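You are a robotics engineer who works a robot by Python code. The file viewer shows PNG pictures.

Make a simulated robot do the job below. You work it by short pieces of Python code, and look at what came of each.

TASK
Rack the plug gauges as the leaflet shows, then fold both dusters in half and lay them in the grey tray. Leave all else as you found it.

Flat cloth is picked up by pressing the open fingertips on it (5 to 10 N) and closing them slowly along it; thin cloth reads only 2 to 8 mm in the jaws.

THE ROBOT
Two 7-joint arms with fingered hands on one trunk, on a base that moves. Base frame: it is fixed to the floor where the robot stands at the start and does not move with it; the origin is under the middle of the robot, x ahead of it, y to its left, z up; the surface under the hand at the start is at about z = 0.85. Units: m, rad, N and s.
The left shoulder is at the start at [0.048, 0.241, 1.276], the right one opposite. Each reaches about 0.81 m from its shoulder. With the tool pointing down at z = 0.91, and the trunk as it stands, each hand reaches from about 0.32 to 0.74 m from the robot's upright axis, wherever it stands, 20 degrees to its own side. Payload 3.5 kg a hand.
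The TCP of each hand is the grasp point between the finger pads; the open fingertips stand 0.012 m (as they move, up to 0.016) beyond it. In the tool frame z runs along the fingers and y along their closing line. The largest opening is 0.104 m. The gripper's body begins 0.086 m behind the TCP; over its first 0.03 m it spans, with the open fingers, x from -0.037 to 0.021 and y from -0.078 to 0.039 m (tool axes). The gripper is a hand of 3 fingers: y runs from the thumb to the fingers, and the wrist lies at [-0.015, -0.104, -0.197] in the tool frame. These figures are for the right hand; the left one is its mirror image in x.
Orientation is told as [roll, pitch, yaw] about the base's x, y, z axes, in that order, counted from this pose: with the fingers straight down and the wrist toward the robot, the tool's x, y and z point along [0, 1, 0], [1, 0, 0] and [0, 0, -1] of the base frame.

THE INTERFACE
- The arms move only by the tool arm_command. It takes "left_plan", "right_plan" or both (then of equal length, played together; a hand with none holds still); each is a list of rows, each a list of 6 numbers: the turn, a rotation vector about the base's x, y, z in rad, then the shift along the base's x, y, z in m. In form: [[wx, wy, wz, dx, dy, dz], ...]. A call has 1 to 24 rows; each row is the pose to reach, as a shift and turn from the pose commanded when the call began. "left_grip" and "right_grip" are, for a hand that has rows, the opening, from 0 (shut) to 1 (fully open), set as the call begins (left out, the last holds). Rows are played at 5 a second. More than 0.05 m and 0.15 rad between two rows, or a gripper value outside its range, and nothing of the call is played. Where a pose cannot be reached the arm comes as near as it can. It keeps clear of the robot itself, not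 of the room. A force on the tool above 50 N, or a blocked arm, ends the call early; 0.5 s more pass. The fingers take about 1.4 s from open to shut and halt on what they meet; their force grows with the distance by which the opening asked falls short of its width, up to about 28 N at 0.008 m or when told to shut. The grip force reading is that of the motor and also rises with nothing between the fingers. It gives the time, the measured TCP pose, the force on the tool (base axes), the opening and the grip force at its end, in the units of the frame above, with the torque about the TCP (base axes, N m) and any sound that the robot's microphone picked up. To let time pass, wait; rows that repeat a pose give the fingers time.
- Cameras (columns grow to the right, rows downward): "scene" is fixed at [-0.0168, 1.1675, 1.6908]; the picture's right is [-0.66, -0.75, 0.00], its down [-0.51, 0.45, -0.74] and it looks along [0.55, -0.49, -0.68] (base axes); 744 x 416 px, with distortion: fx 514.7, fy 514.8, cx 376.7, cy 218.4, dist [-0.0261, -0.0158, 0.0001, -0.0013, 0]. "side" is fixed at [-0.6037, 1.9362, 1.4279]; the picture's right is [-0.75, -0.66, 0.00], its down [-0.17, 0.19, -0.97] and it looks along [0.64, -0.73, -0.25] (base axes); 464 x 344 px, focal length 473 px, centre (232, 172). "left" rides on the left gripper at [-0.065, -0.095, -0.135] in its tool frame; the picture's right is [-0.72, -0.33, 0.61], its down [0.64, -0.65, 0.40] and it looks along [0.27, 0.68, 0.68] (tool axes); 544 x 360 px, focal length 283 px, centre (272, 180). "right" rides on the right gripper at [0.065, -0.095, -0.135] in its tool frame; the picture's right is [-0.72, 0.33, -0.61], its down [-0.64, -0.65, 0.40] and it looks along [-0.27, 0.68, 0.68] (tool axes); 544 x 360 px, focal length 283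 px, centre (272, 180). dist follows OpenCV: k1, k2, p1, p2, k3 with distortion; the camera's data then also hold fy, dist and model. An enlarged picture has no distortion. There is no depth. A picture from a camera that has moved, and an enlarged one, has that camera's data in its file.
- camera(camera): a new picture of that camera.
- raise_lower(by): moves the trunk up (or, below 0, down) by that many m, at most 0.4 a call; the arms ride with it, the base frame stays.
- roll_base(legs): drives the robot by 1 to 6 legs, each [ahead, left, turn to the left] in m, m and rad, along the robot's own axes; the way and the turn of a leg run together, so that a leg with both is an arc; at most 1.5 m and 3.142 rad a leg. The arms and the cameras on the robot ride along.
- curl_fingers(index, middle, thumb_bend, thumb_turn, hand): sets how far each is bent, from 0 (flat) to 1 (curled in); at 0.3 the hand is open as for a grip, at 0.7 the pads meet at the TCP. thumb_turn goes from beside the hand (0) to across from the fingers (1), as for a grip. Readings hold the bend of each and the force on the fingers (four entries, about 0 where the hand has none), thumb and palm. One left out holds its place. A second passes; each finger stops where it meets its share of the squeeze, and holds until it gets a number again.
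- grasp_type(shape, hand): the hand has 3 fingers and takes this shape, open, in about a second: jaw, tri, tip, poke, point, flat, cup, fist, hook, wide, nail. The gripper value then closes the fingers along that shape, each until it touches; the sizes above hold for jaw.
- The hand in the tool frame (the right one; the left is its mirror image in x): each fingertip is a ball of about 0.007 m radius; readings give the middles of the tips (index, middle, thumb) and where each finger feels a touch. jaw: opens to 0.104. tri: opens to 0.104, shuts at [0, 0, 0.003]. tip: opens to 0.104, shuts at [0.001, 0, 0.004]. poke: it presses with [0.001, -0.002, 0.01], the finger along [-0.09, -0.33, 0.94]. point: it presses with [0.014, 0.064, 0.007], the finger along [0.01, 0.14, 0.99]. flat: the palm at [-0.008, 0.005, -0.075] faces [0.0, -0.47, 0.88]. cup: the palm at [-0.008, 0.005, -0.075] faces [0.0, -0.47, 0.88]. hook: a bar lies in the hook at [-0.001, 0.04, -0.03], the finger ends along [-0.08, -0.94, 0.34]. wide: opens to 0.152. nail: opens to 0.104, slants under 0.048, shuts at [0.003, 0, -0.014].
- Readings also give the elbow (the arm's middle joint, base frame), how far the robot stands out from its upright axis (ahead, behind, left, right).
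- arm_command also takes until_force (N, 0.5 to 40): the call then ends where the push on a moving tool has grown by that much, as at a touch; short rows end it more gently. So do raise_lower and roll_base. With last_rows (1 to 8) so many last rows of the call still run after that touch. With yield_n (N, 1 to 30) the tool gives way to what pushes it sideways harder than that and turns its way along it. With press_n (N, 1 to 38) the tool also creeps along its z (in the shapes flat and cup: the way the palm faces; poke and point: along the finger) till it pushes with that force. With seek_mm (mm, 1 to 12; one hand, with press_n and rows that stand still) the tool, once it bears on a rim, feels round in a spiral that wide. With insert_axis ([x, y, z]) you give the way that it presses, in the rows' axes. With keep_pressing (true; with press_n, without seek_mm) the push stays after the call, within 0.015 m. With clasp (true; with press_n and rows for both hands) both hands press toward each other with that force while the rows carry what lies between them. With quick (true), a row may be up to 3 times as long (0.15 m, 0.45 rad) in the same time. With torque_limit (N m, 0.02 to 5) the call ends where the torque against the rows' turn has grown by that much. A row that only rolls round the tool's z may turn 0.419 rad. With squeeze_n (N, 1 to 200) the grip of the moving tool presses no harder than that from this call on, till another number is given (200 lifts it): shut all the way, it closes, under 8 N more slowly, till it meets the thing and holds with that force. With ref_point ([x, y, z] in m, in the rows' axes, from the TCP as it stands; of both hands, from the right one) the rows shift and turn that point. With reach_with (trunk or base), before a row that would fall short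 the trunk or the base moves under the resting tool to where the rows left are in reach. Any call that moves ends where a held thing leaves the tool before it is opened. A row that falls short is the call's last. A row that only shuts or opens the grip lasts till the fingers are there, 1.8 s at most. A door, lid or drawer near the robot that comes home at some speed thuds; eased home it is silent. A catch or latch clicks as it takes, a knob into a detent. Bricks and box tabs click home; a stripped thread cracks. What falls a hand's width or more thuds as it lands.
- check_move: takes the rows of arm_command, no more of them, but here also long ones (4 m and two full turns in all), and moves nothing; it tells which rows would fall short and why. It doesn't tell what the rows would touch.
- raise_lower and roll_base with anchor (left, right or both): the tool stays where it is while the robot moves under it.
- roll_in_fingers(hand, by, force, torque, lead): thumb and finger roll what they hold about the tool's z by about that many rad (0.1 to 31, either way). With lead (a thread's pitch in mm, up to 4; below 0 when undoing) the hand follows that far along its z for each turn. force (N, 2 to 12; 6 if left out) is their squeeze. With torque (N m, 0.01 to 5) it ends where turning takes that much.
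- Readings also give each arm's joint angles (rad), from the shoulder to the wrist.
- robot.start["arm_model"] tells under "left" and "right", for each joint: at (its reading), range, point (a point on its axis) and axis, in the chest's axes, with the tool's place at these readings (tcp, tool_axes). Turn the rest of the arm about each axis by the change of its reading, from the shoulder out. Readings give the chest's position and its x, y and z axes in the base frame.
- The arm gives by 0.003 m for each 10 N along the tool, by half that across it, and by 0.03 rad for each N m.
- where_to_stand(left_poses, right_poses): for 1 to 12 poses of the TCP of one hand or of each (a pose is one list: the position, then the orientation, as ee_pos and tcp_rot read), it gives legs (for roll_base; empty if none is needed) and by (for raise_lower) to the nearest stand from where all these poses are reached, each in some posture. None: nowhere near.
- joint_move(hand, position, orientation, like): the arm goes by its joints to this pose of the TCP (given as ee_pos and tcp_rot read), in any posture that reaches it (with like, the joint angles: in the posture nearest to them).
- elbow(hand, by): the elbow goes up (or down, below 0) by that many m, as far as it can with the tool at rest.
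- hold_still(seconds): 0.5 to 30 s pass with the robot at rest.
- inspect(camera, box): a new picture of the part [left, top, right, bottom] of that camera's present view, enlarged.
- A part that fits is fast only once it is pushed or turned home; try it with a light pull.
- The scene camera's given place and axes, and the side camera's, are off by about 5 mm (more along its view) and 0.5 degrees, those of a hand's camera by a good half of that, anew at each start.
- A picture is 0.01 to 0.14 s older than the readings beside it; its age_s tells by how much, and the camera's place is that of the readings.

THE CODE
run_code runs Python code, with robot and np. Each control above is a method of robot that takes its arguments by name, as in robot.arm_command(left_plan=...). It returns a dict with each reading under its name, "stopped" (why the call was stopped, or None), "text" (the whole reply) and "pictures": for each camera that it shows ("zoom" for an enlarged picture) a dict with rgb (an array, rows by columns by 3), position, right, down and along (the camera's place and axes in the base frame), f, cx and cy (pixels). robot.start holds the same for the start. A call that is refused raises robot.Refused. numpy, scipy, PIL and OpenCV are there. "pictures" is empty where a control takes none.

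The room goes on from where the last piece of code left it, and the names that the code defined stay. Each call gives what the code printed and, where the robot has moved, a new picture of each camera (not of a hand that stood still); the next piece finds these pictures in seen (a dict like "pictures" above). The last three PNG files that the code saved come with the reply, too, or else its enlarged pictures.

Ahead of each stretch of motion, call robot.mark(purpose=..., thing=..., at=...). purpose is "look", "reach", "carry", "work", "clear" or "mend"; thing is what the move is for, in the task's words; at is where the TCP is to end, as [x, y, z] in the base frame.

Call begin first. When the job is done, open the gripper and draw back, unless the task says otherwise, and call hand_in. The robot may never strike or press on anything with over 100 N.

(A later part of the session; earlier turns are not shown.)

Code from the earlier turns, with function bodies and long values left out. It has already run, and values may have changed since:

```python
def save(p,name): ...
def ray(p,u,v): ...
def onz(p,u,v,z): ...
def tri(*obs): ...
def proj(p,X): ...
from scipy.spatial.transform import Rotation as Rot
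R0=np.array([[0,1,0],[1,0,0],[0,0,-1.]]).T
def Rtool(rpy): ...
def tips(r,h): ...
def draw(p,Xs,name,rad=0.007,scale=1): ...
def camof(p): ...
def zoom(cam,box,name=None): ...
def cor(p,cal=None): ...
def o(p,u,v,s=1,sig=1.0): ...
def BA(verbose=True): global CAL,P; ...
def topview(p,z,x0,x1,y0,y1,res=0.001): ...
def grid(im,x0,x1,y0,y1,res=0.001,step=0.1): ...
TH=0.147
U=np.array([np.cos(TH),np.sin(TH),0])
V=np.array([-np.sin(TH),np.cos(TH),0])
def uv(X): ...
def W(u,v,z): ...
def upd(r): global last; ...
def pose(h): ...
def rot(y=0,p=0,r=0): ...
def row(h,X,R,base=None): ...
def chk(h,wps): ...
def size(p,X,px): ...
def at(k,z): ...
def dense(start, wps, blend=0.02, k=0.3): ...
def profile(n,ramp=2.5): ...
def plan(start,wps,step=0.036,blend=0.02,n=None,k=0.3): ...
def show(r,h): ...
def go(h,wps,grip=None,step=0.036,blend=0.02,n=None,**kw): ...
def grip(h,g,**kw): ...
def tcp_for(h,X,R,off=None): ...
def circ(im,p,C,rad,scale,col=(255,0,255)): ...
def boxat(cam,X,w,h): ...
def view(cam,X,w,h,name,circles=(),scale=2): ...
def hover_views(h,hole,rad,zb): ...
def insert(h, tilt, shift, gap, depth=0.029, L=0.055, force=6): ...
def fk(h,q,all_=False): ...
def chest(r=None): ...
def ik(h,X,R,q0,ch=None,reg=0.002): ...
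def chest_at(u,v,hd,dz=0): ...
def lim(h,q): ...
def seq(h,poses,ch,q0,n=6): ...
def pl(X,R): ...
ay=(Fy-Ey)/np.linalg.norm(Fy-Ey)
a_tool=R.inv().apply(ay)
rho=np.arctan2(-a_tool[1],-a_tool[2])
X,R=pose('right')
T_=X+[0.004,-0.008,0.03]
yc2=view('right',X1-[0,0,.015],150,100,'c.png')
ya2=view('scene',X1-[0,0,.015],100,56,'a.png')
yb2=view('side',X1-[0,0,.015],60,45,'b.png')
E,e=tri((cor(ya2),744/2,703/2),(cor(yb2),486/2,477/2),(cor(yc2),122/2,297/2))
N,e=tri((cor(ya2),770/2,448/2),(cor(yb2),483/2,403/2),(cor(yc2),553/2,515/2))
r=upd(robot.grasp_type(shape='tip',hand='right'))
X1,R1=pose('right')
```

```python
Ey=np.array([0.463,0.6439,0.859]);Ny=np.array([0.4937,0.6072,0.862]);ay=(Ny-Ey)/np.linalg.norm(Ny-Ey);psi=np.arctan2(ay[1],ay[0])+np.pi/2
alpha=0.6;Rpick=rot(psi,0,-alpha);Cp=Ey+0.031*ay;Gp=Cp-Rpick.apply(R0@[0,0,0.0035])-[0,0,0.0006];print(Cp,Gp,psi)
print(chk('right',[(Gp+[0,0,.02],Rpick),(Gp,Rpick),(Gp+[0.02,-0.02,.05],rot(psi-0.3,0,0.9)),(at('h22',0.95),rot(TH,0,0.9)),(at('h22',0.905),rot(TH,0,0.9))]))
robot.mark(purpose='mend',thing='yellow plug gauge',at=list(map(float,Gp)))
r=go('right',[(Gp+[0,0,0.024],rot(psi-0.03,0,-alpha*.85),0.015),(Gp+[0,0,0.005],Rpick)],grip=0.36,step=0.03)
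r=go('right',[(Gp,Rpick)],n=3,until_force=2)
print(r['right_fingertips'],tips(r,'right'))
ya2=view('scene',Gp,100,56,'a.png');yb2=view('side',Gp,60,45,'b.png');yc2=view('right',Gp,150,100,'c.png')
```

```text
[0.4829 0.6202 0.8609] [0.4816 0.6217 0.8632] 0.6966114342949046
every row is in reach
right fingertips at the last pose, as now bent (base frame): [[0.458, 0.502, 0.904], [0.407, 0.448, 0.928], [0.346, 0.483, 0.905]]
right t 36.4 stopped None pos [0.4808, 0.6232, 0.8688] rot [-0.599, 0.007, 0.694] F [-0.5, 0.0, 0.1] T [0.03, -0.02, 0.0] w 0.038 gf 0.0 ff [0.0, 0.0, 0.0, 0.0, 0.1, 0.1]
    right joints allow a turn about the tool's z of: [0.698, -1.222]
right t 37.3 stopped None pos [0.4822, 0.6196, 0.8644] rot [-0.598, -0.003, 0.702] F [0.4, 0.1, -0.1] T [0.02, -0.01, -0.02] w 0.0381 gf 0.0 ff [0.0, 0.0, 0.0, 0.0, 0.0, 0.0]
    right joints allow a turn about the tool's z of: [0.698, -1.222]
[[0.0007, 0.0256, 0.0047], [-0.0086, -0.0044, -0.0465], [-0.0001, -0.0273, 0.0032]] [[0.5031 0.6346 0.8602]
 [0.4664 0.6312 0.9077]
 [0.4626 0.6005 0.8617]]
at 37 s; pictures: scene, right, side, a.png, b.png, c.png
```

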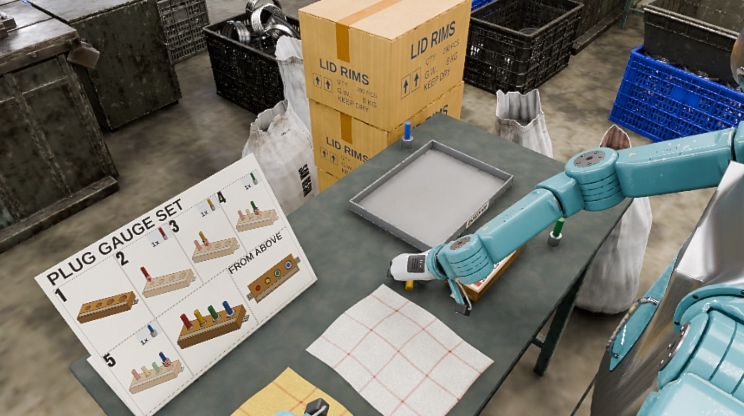

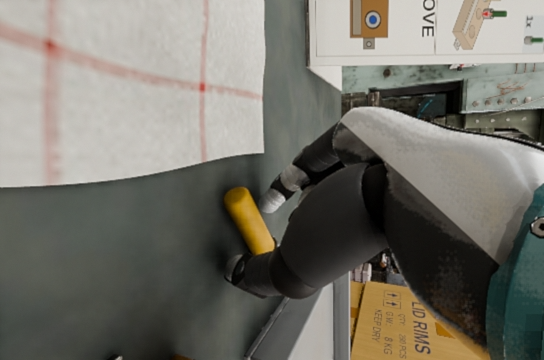

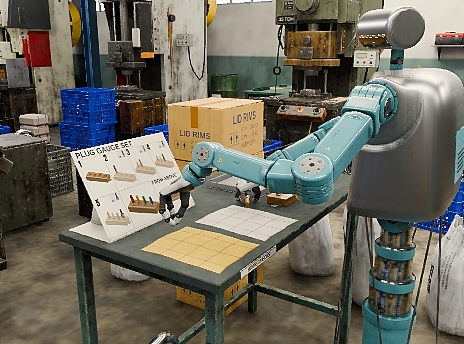

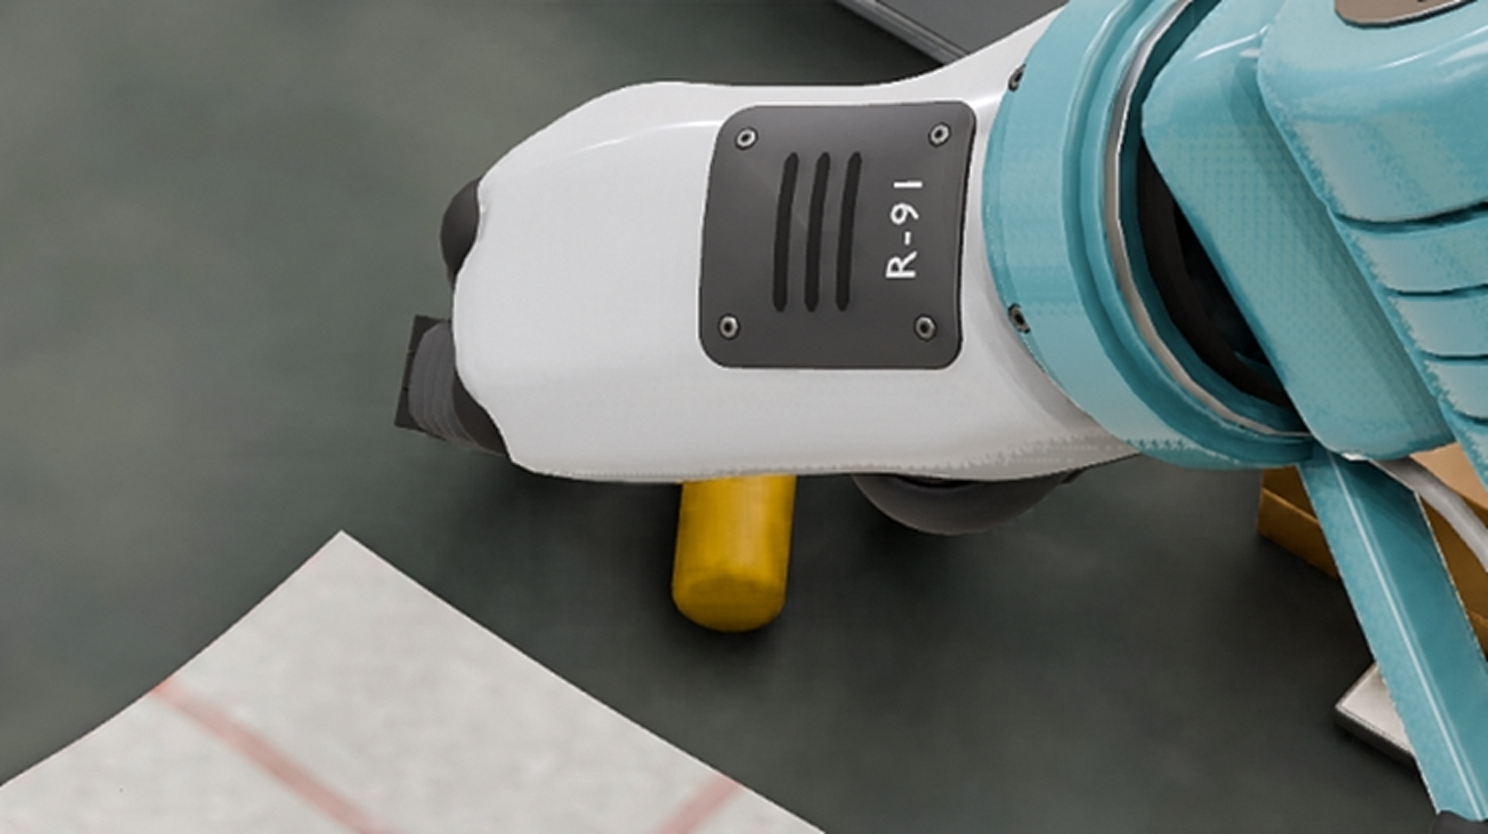

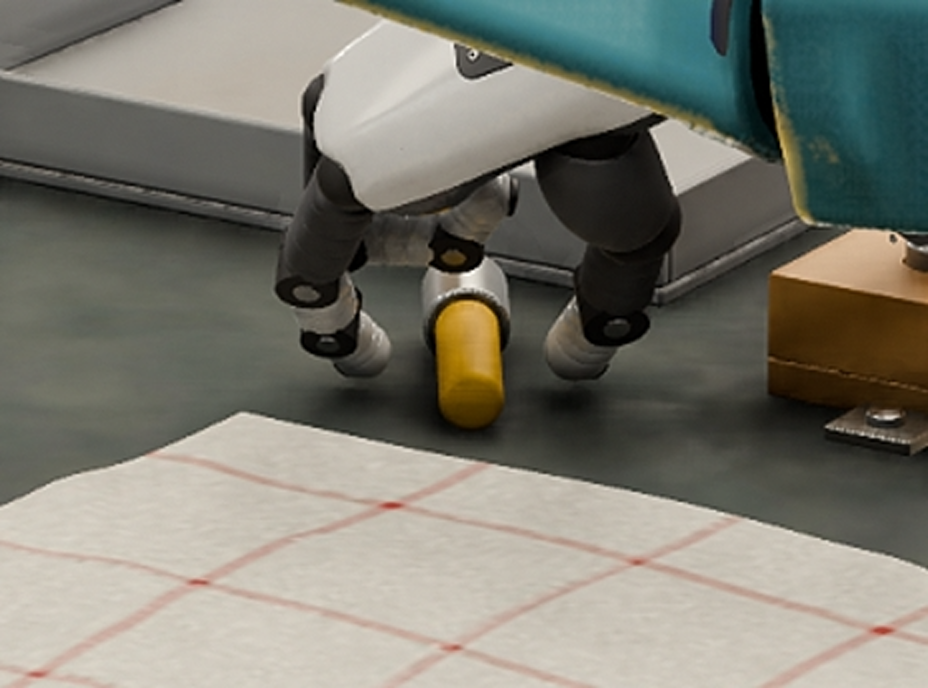

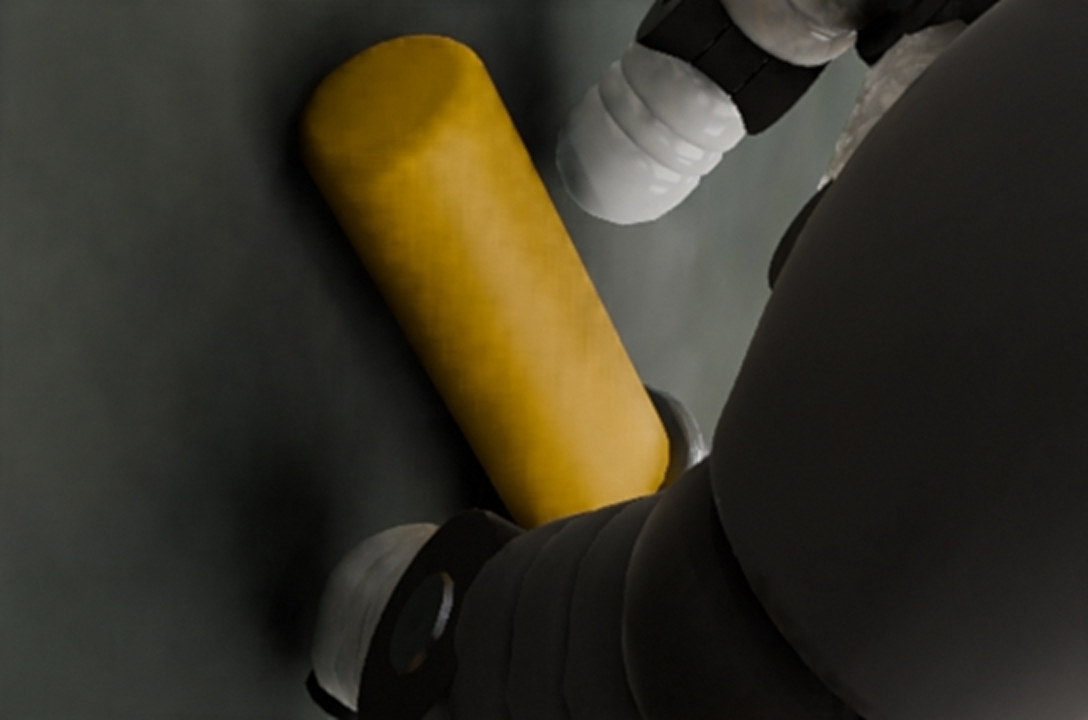

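```python
r=upd(robot.arm_command(right_plan=[[0,0,0,0.0004,0.001,-0.001]]*7,right_grip=0.0,squeeze_n=7.5));show(r,'right')
print(r['right_fingertips'],tips(r,'right'))
yb2=view('side',Gp,60,45,'b.png');yc2=view('right',Gp,150,100,'c.png')
```

```text
right t 39.2 stopped None pos [0.4816, 0.6211, 0.8617] rot [-0.596, -0.001, 0.704] F [-0.2, 0.0, -0.1] T [0.0, -0.01, -0.02] w 0.0135 gf 3.7 ff [3.2, 0.0, 0.1, 0.0, 3.1, 0.0]
    right joints allow a turn about the tool's z of: [0.698, -1.222]
[[-0.0001, 0.0138, 0.0044], [-0.009, -0.0028, -0.0524], [0.0002, -0.0142, 0.0032]] [[0.4938 0.6281 0.8581]
 [0.4652 0.636  0.9101]
 [0.4718 0.6107 0.8589]]
at 39 s; pictures: scene, right, side, b.png, c.png
```

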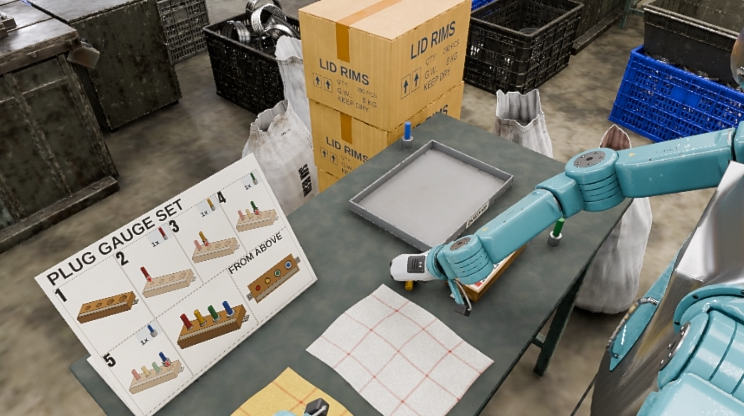

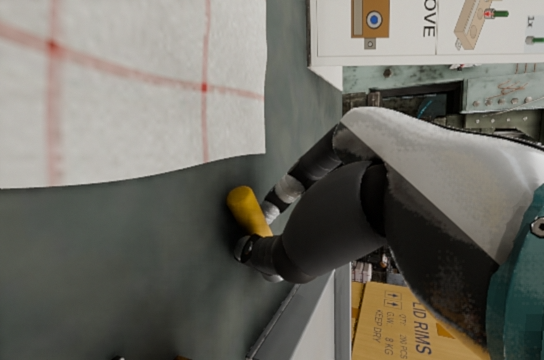

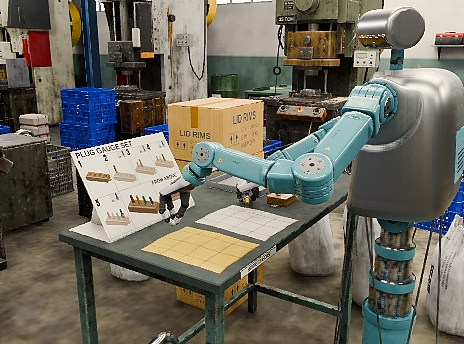

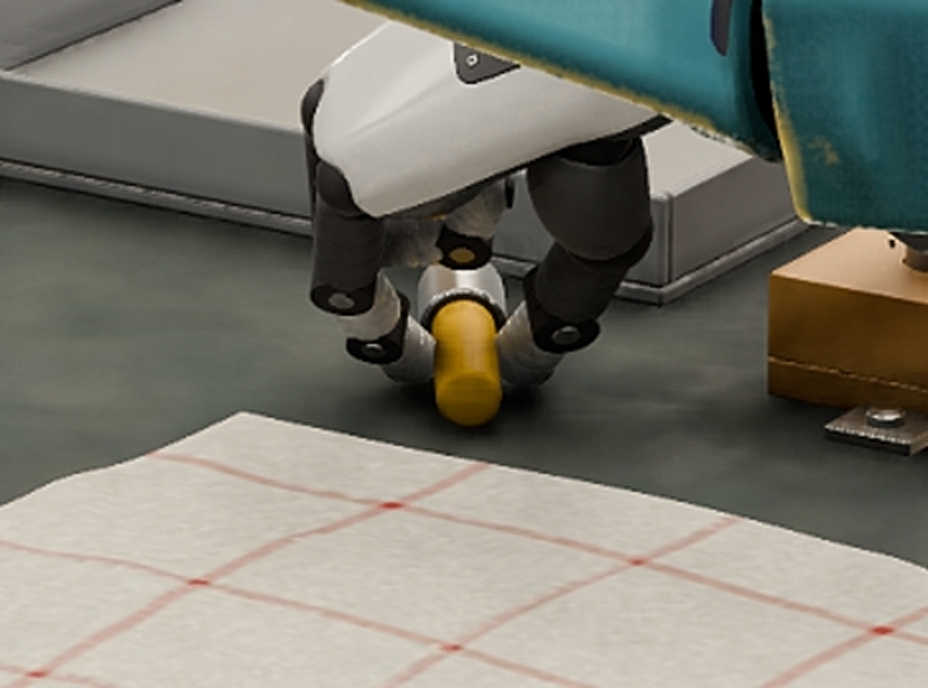

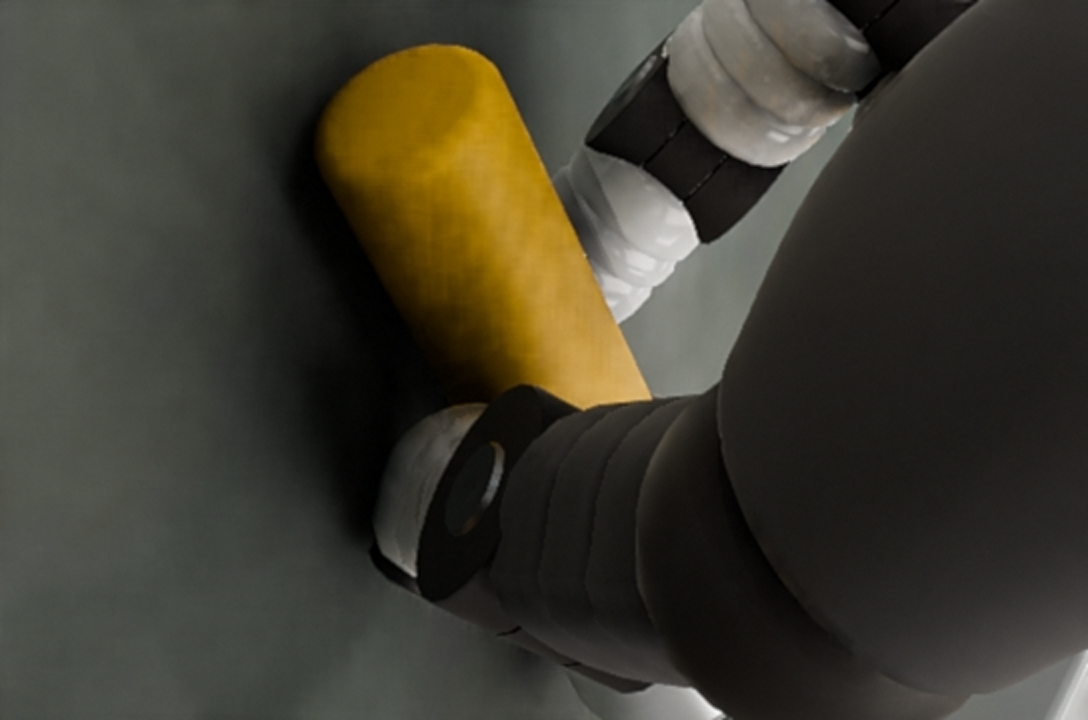

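```python
X,R=pose('right');cl=R.apply(R0@[0,1,0]);cl[2]=0;cl/=np.linalg.norm(cl)
ptool=R.apply(R0@[0,0,0.0038]);rows=[]
TT=1.58
for t in profile(16,3):
    th=t*TT;ph=th-0.063;Q=Rot.from_rotvec(cl*th)
    dz=0.042*np.sin(max(ph,0))+0.011*np.cos(ph)-0.011+0.003*min(1,t*5)+0.008*t
    d=np.array([0,0,dz])+ptool-Q.apply(ptool)+0.008*t*np.r_[ay[:2],0]
    rows.append([float(a) for a in np.r_[cl*th,d]])
print(np.array(rows)[[0,3,7,11,15]])
robot.mark(purpose='mend',thing='yellow plug gauge',at=list(map(float,X+rows[-1][3:])))
r=upd(robot.arm_command(right_plan=rows));show(r,'right');print(r['right_fingertips'])
X1,R1=pose('right')
ya2=view('scene',X1,100,56,'a.png');yb2=view('side',X1,60,45,'b.png');yc2=view('right',X1,150,100,'c.png')
```

```text
[[ 0.024   0.0204  0.      0.0002 -0.0002  0.0005]
 [ 0.2517  0.2137  0.      0.0018 -0.0021  0.0159]
 [ 0.6112  0.519   0.      0.0045 -0.0053  0.033 ]
 [ 0.9707  0.8243  0.      0.0071 -0.0084  0.0414]
 [ 1.2044  1.0227  0.      0.0086 -0.0102  0.0415]]
right t 43.0 stopped None pos [0.4906, 0.612, 0.9039] rot [0.98, 0.006, 0.699] F [-0.6, -0.3, -1.5] T [0.03, 0.03, -0.04] w 0.014 gf 7.2 ff [6.3, 0.0, 0.1, 0.0, 6.4, 0.0]
    right joints allow a turn about the tool's z of: [1.222, 0.0]
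[[-0.0001, 0.0138, 0.0044], [-0.0091, -0.001, -0.0574], [-0.0003, -0.0134, 0.0018]]
at 43 s; pictures: scene, right, side, a.png, b.png, c.png
```

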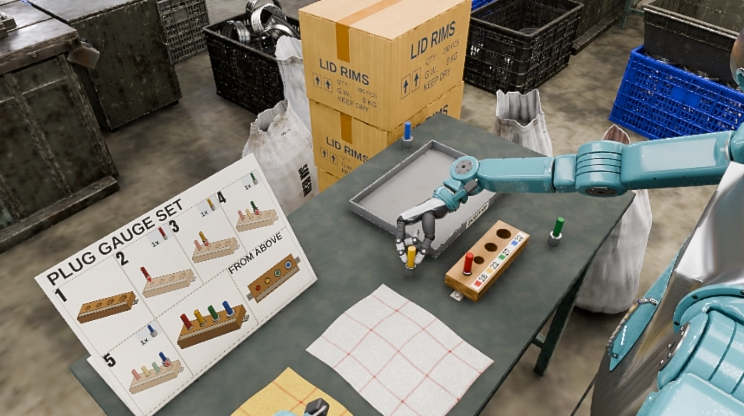

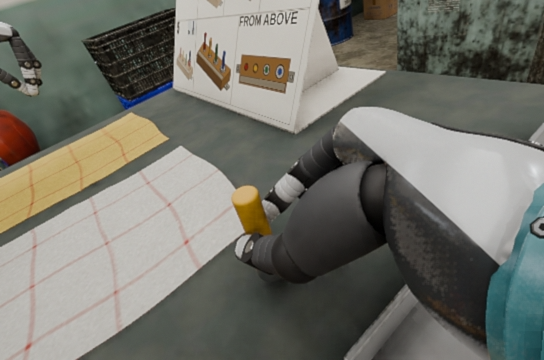

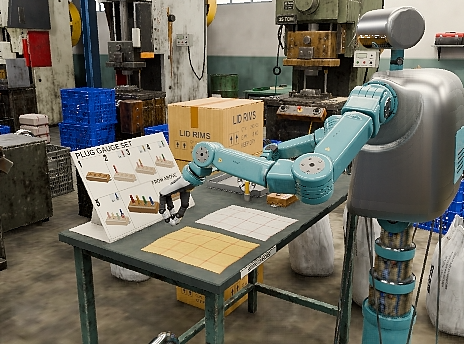

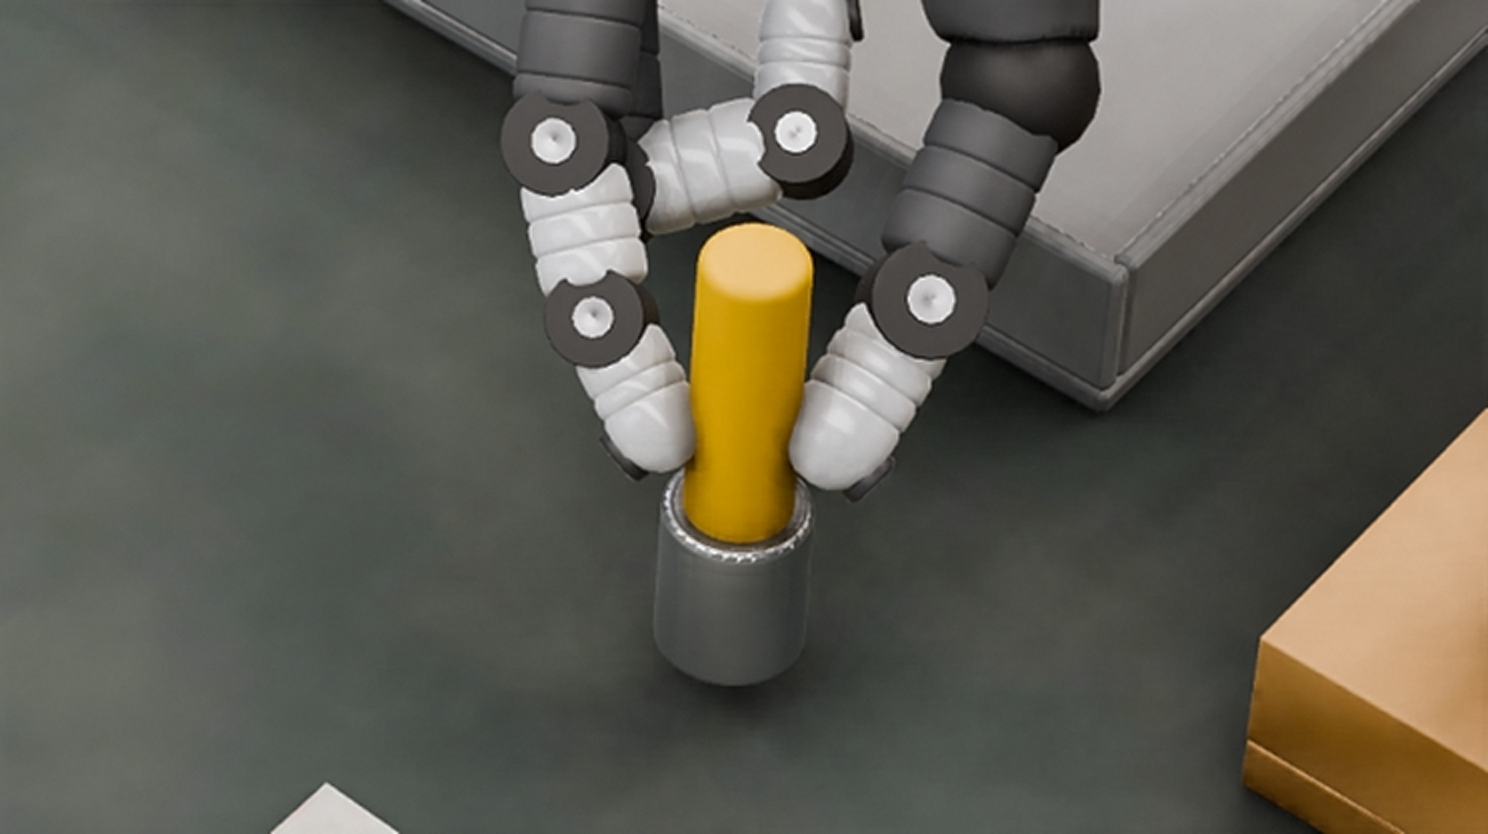

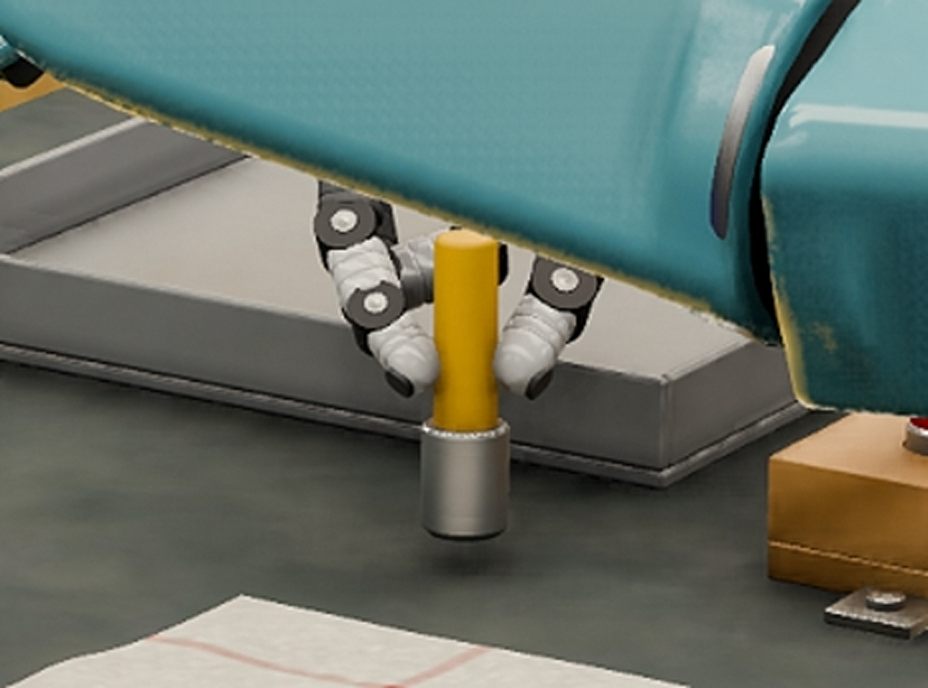

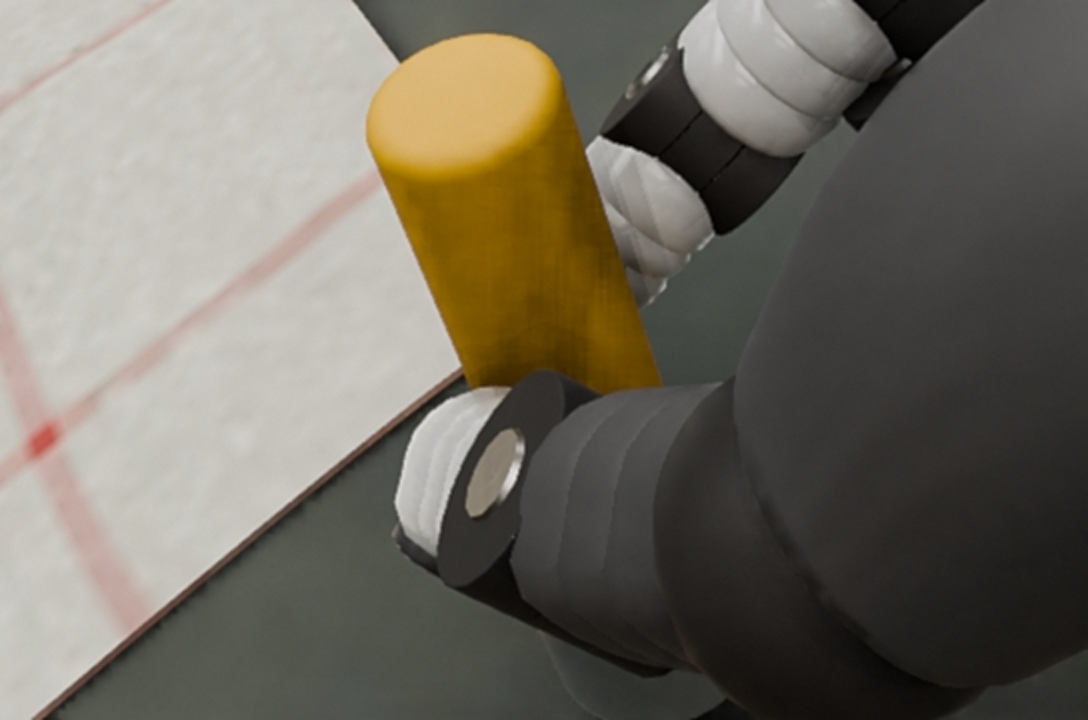

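```python
Tp,e=tri((cor(ya2),755/2,262/2),(cor(yb2),466/2,238/2),(cor(yc2),464/2,106/2));print(Tp,e)
Tp2,e=tri((cor(ya2),755/2,262/2),(cor(yb2),466/2,238/2));print(Tp2,e)
Bt,e=tri((cor(ya2),730/2,629/2),(cor(yb2),464/2,527/2));print(Bt,e, (Tp2-Bt))
X,R=pose('right');foot=R.inv().apply(Bt-X);print(Bt-X)
Rh=rot(TH+0.05,0,0.98);H=at('h22',0.888)-Rh.apply(foot)
robot.mark(purpose='carry',thing='yellow plug gauge',at=list(map(float,H-[0,0,0.029])))
wp=[(np.r_[X[:2],0.958],R,0.03),(np.r_[(H+0.06*U+0.01*V)[:2],0.96],rot(TH+0.2,0,0.98),0.035),(H+[0,0,0.022],Rh,0.014),(H,Rh)]
print(chk('right',[w[:2] for w in wp]))
r=go('right',wp,step=0.022)
print(H,r['right_fingertips'])
X1,R1=pose('right');Lg=X[2]-Bt[2]
hv=hover_views('right','h22',0.011,X1[2]-Lg)
```

```text
[0.4926 0.6111 0.9338] [0.0004884848385268244, 0.00037552238281081456, 0.0003017481582024303]
[0.4916 0.6122 0.9346] [3.148682082258614e-05, 3.148682082233416e-05]
[0.4906 0.6131 0.8596] [9.088753271671262e-05, 9.088753271625616e-05] [ 0.001  -0.0009  0.075 ]
[-0.      0.0011 -0.0443]
every row is in reach
right fingertips at the last pose, as now bent (base frame): [[0.417, 0.494, 0.93], [0.413, 0.436, 0.957], [0.392, 0.488, 0.931]]
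right t 45.9 stopped None pos [0.4048, 0.4885, 0.9332] rot [0.979, -0.003, 0.201] F [-0.3, 0.0, -1.1] T [-0.01, -0.04, 0.01] w 0.0137 gf 7.6 ff [5.9, 0.0, 0.0, 0.1, 5.8, 0.0]
    right joints allow a turn about the tool's z of: [2.793, 0.0]
[0.4047 0.4891 0.9323] [[-0.0001, 0.0138, 0.0044], [-0.0091, -0.001, -0.0574], [0.0001, -0.0134, 0.0027]]
at 46 s; pictures: scene, right, side, a.png, b.png, c.png
```

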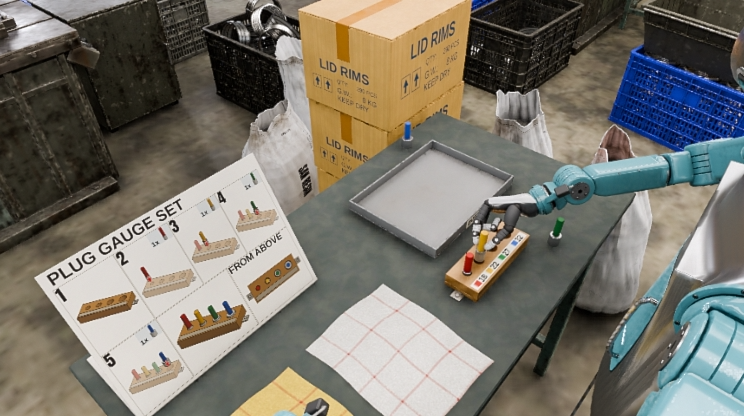

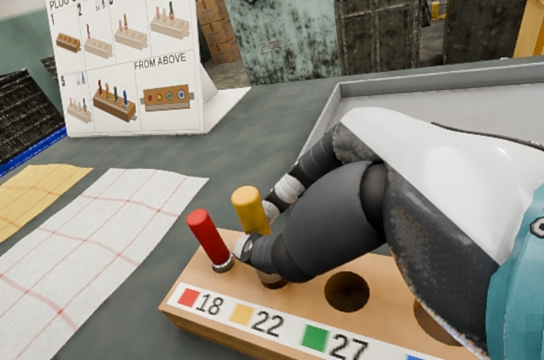

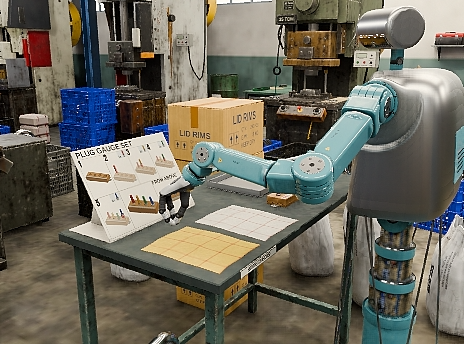

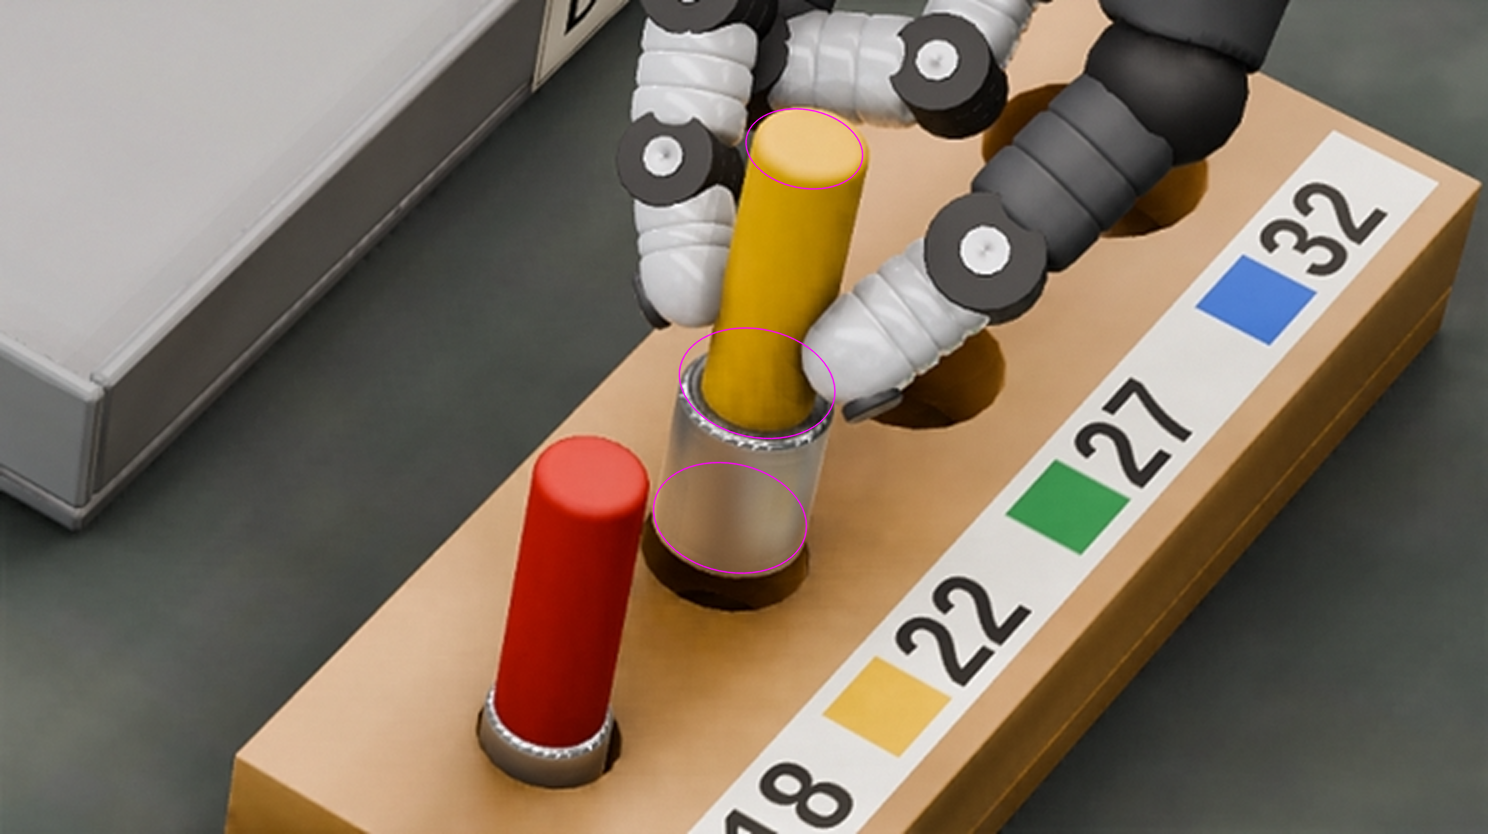

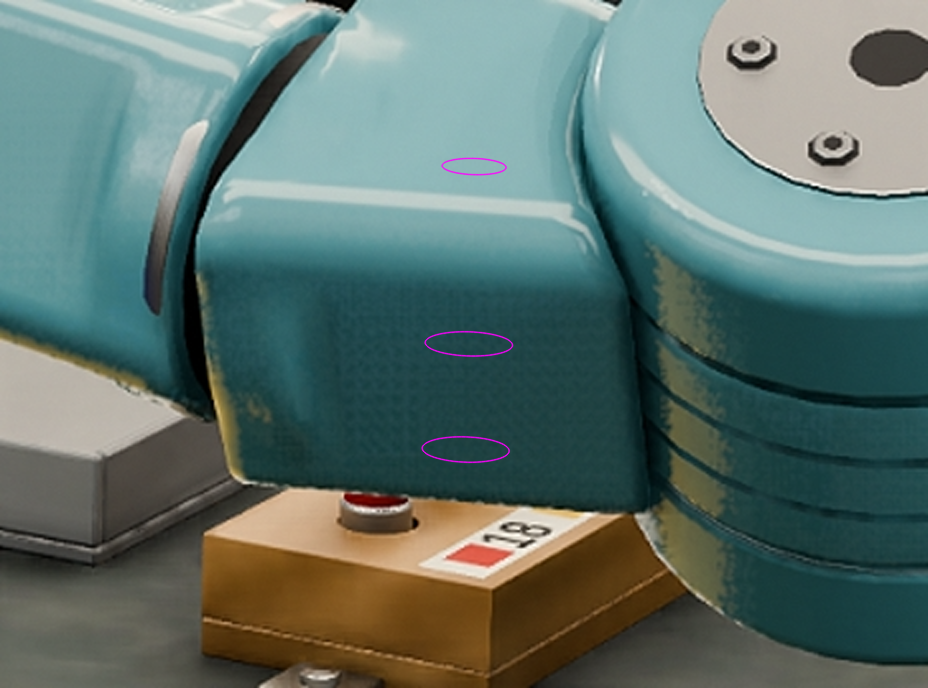

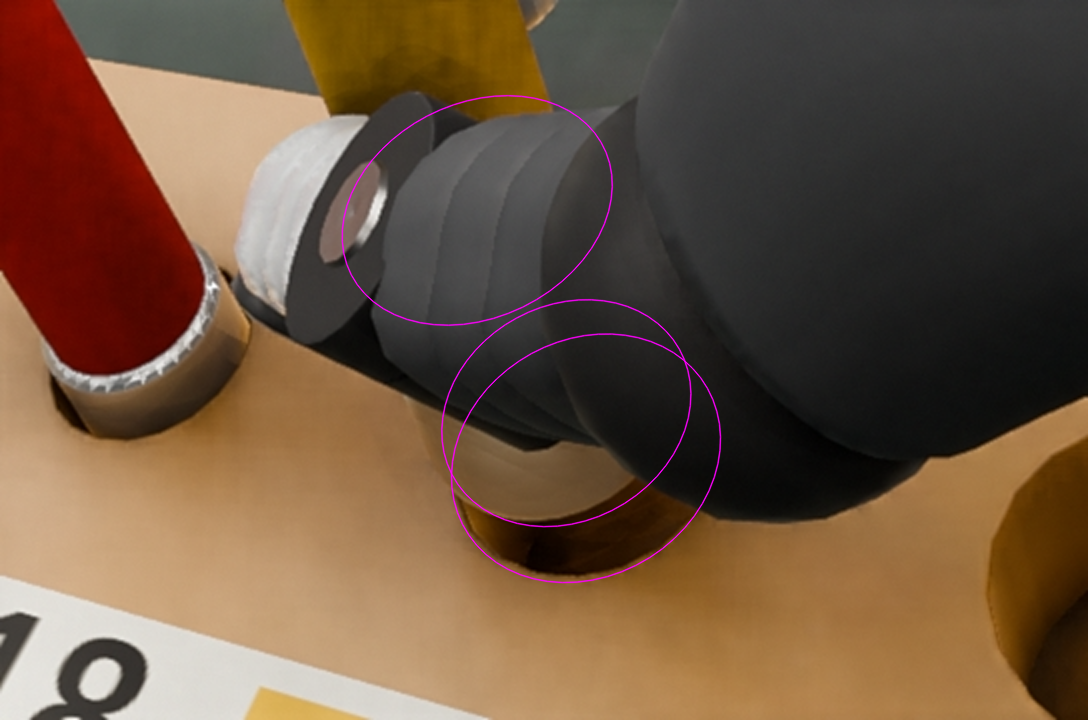

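```python
X,R=pose('right')
r=upd(robot.arm_command(right_plan=[[0,0,0,0,0,float(-z)] for z in np.linspace(0.003,0.034,8)],until_force=3.5));show(r,'right')
print(r['right_fingertips'])
cs=[(at('h22',0.859+0.075),0.008)]
a=view('scene',at('h22',0.91),100,56,'a.png',cs)
```

```text
right t 48.2 stopped stopped in row 8 (right hand): the force on the tool changed by as much as was asked; the commanded pose now lies on the row's line, as far along as the tool got pos [0.4041, 0.4892, 0.9046] rot [0.979, -0.001, 0.201] F [0.3, 0.1, 0.3] T [0.01, -0.02, -0.03] w 0.0142 gf 7.7 ff [6.4, 0.0, 0.1, 0.0, 6.7, 0.0]
    right joints allow a turn about the tool's z of: [3.316, 0.0] | stopped in row 8 (right hand): the force on the tool changed by as much as was asked; the commanded pose now lies on the row's line, as far along as the tool got
[[0.0007, 0.0134, 0.0034], [-0.0091, -0.001, -0.0574], [0.0001, -0.0134, 0.0027]]
at 48 s; pictures: scene, right, side, a.png
```

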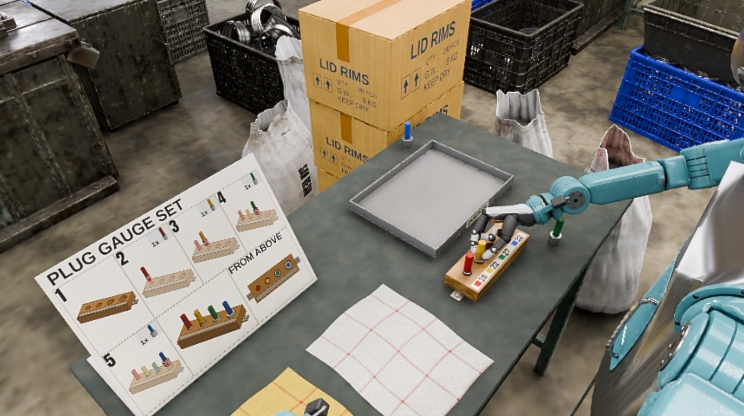

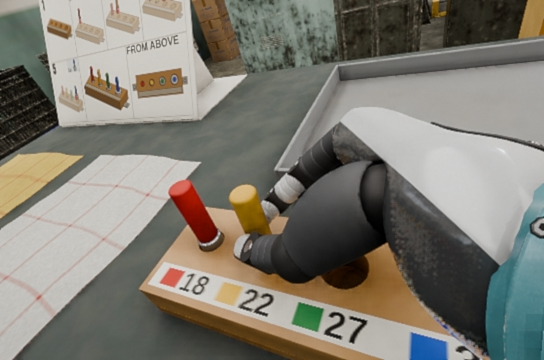

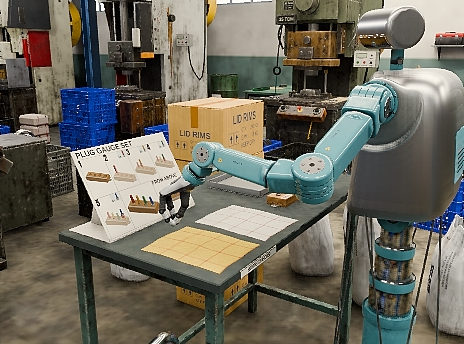

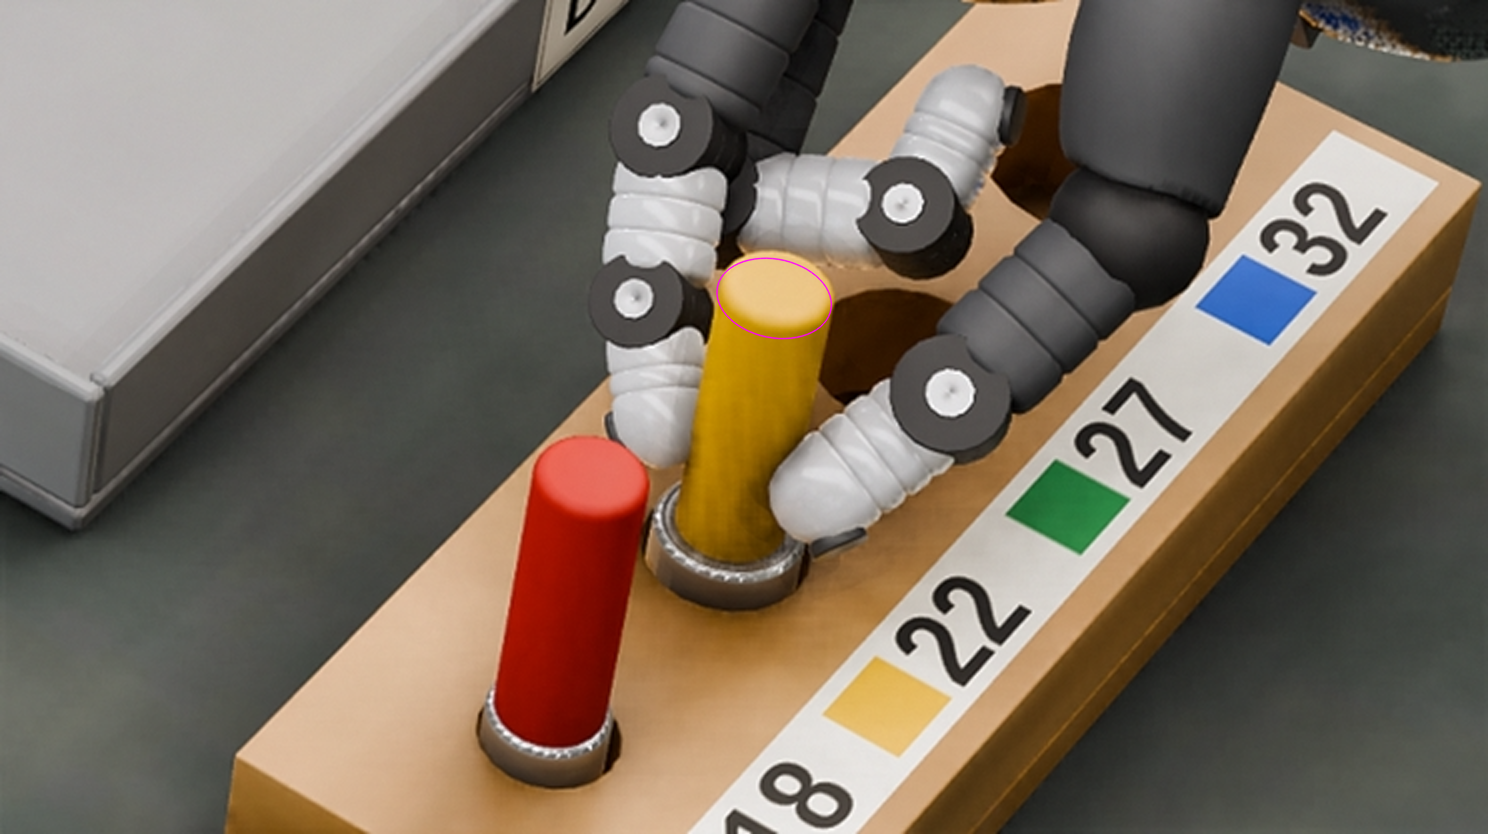

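```python
X,R=pose('right')
Rg=rot(TH+0.15,0,0.45);PT=np.array([0,0,0.0035])
G=tcp_for('right',at('green top',0.905),Rg,PT)
wp=[(X+[0,0,0.055]-0.025*V,rot(TH+0.08,0,0.85),0.03),(G+[0,0,0.06],Rg,0.03),(G,Rg)]
print(chk('right',[w[:2] for w in wp]+[(G+[0,0,.05],Rg),(at('h27',0.955),Rg),(at('h27',0.915),Rg)]))
robot.mark(purpose='clear',thing='yellow plug gauge',at=list(map(float,wp[0][0])))
r=grip('right',0.36)
robot.mark(purpose='reach',thing='green plug gauge',at=list(map(float,G)))
r=go('right',wp,step=0.032)
print(G,tips(r,'right'),P['green top'])
cs=[(at('green top',0.851),0.0135),(at('green top',0.9255),0.008)]
a=view('scene',at('green top',0.9),100,56,'a.png',cs);c=view('right',at('green top',0.895),150,100,'c.png',cs)
```

```text
every row is in reach
right fingertips at the last pose, as now bent (base frame): [[0.425, 0.445, 0.912], [0.421, 0.406, 0.963], [0.401, 0.437, 0.912]]
right t 49.9 stopped None pos [0.4042, 0.4891, 0.9045] rot [0.979, -0.001, 0.201] F [-0.3, -0.3, 0.2] T [-0.01, 0.05, 0.02] w 0.0383 gf 0.0 ff [0.0, 0.0, 0.0, 0.0, 0.0, 0.0]
    right joints allow a turn about the tool's z of: [3.316, 0.0]
right t 52.8 stopped None pos [0.3423, 0.2898, 0.9087] rot [0.452, -0.005, 0.298] F [-0.8, 0.1, -0.3] T [0.0, -0.02, 0.02] w 0.0384 gf 0.1 ff [0.0, 0.1, 0.1, 0.0, 0.0, 0.0]
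    right joints allow a turn about the tool's z of: [2.443, 0.0]
[0.3414 0.2912 0.9082] [[0.3669 0.2992 0.9056]
 [0.3471 0.2614 0.9466]
 [0.3157 0.2835 0.9053]] [0.3409 0.2927 0.9257]
at 53 s; pictures: scene, right, side, a.png, c.png
```

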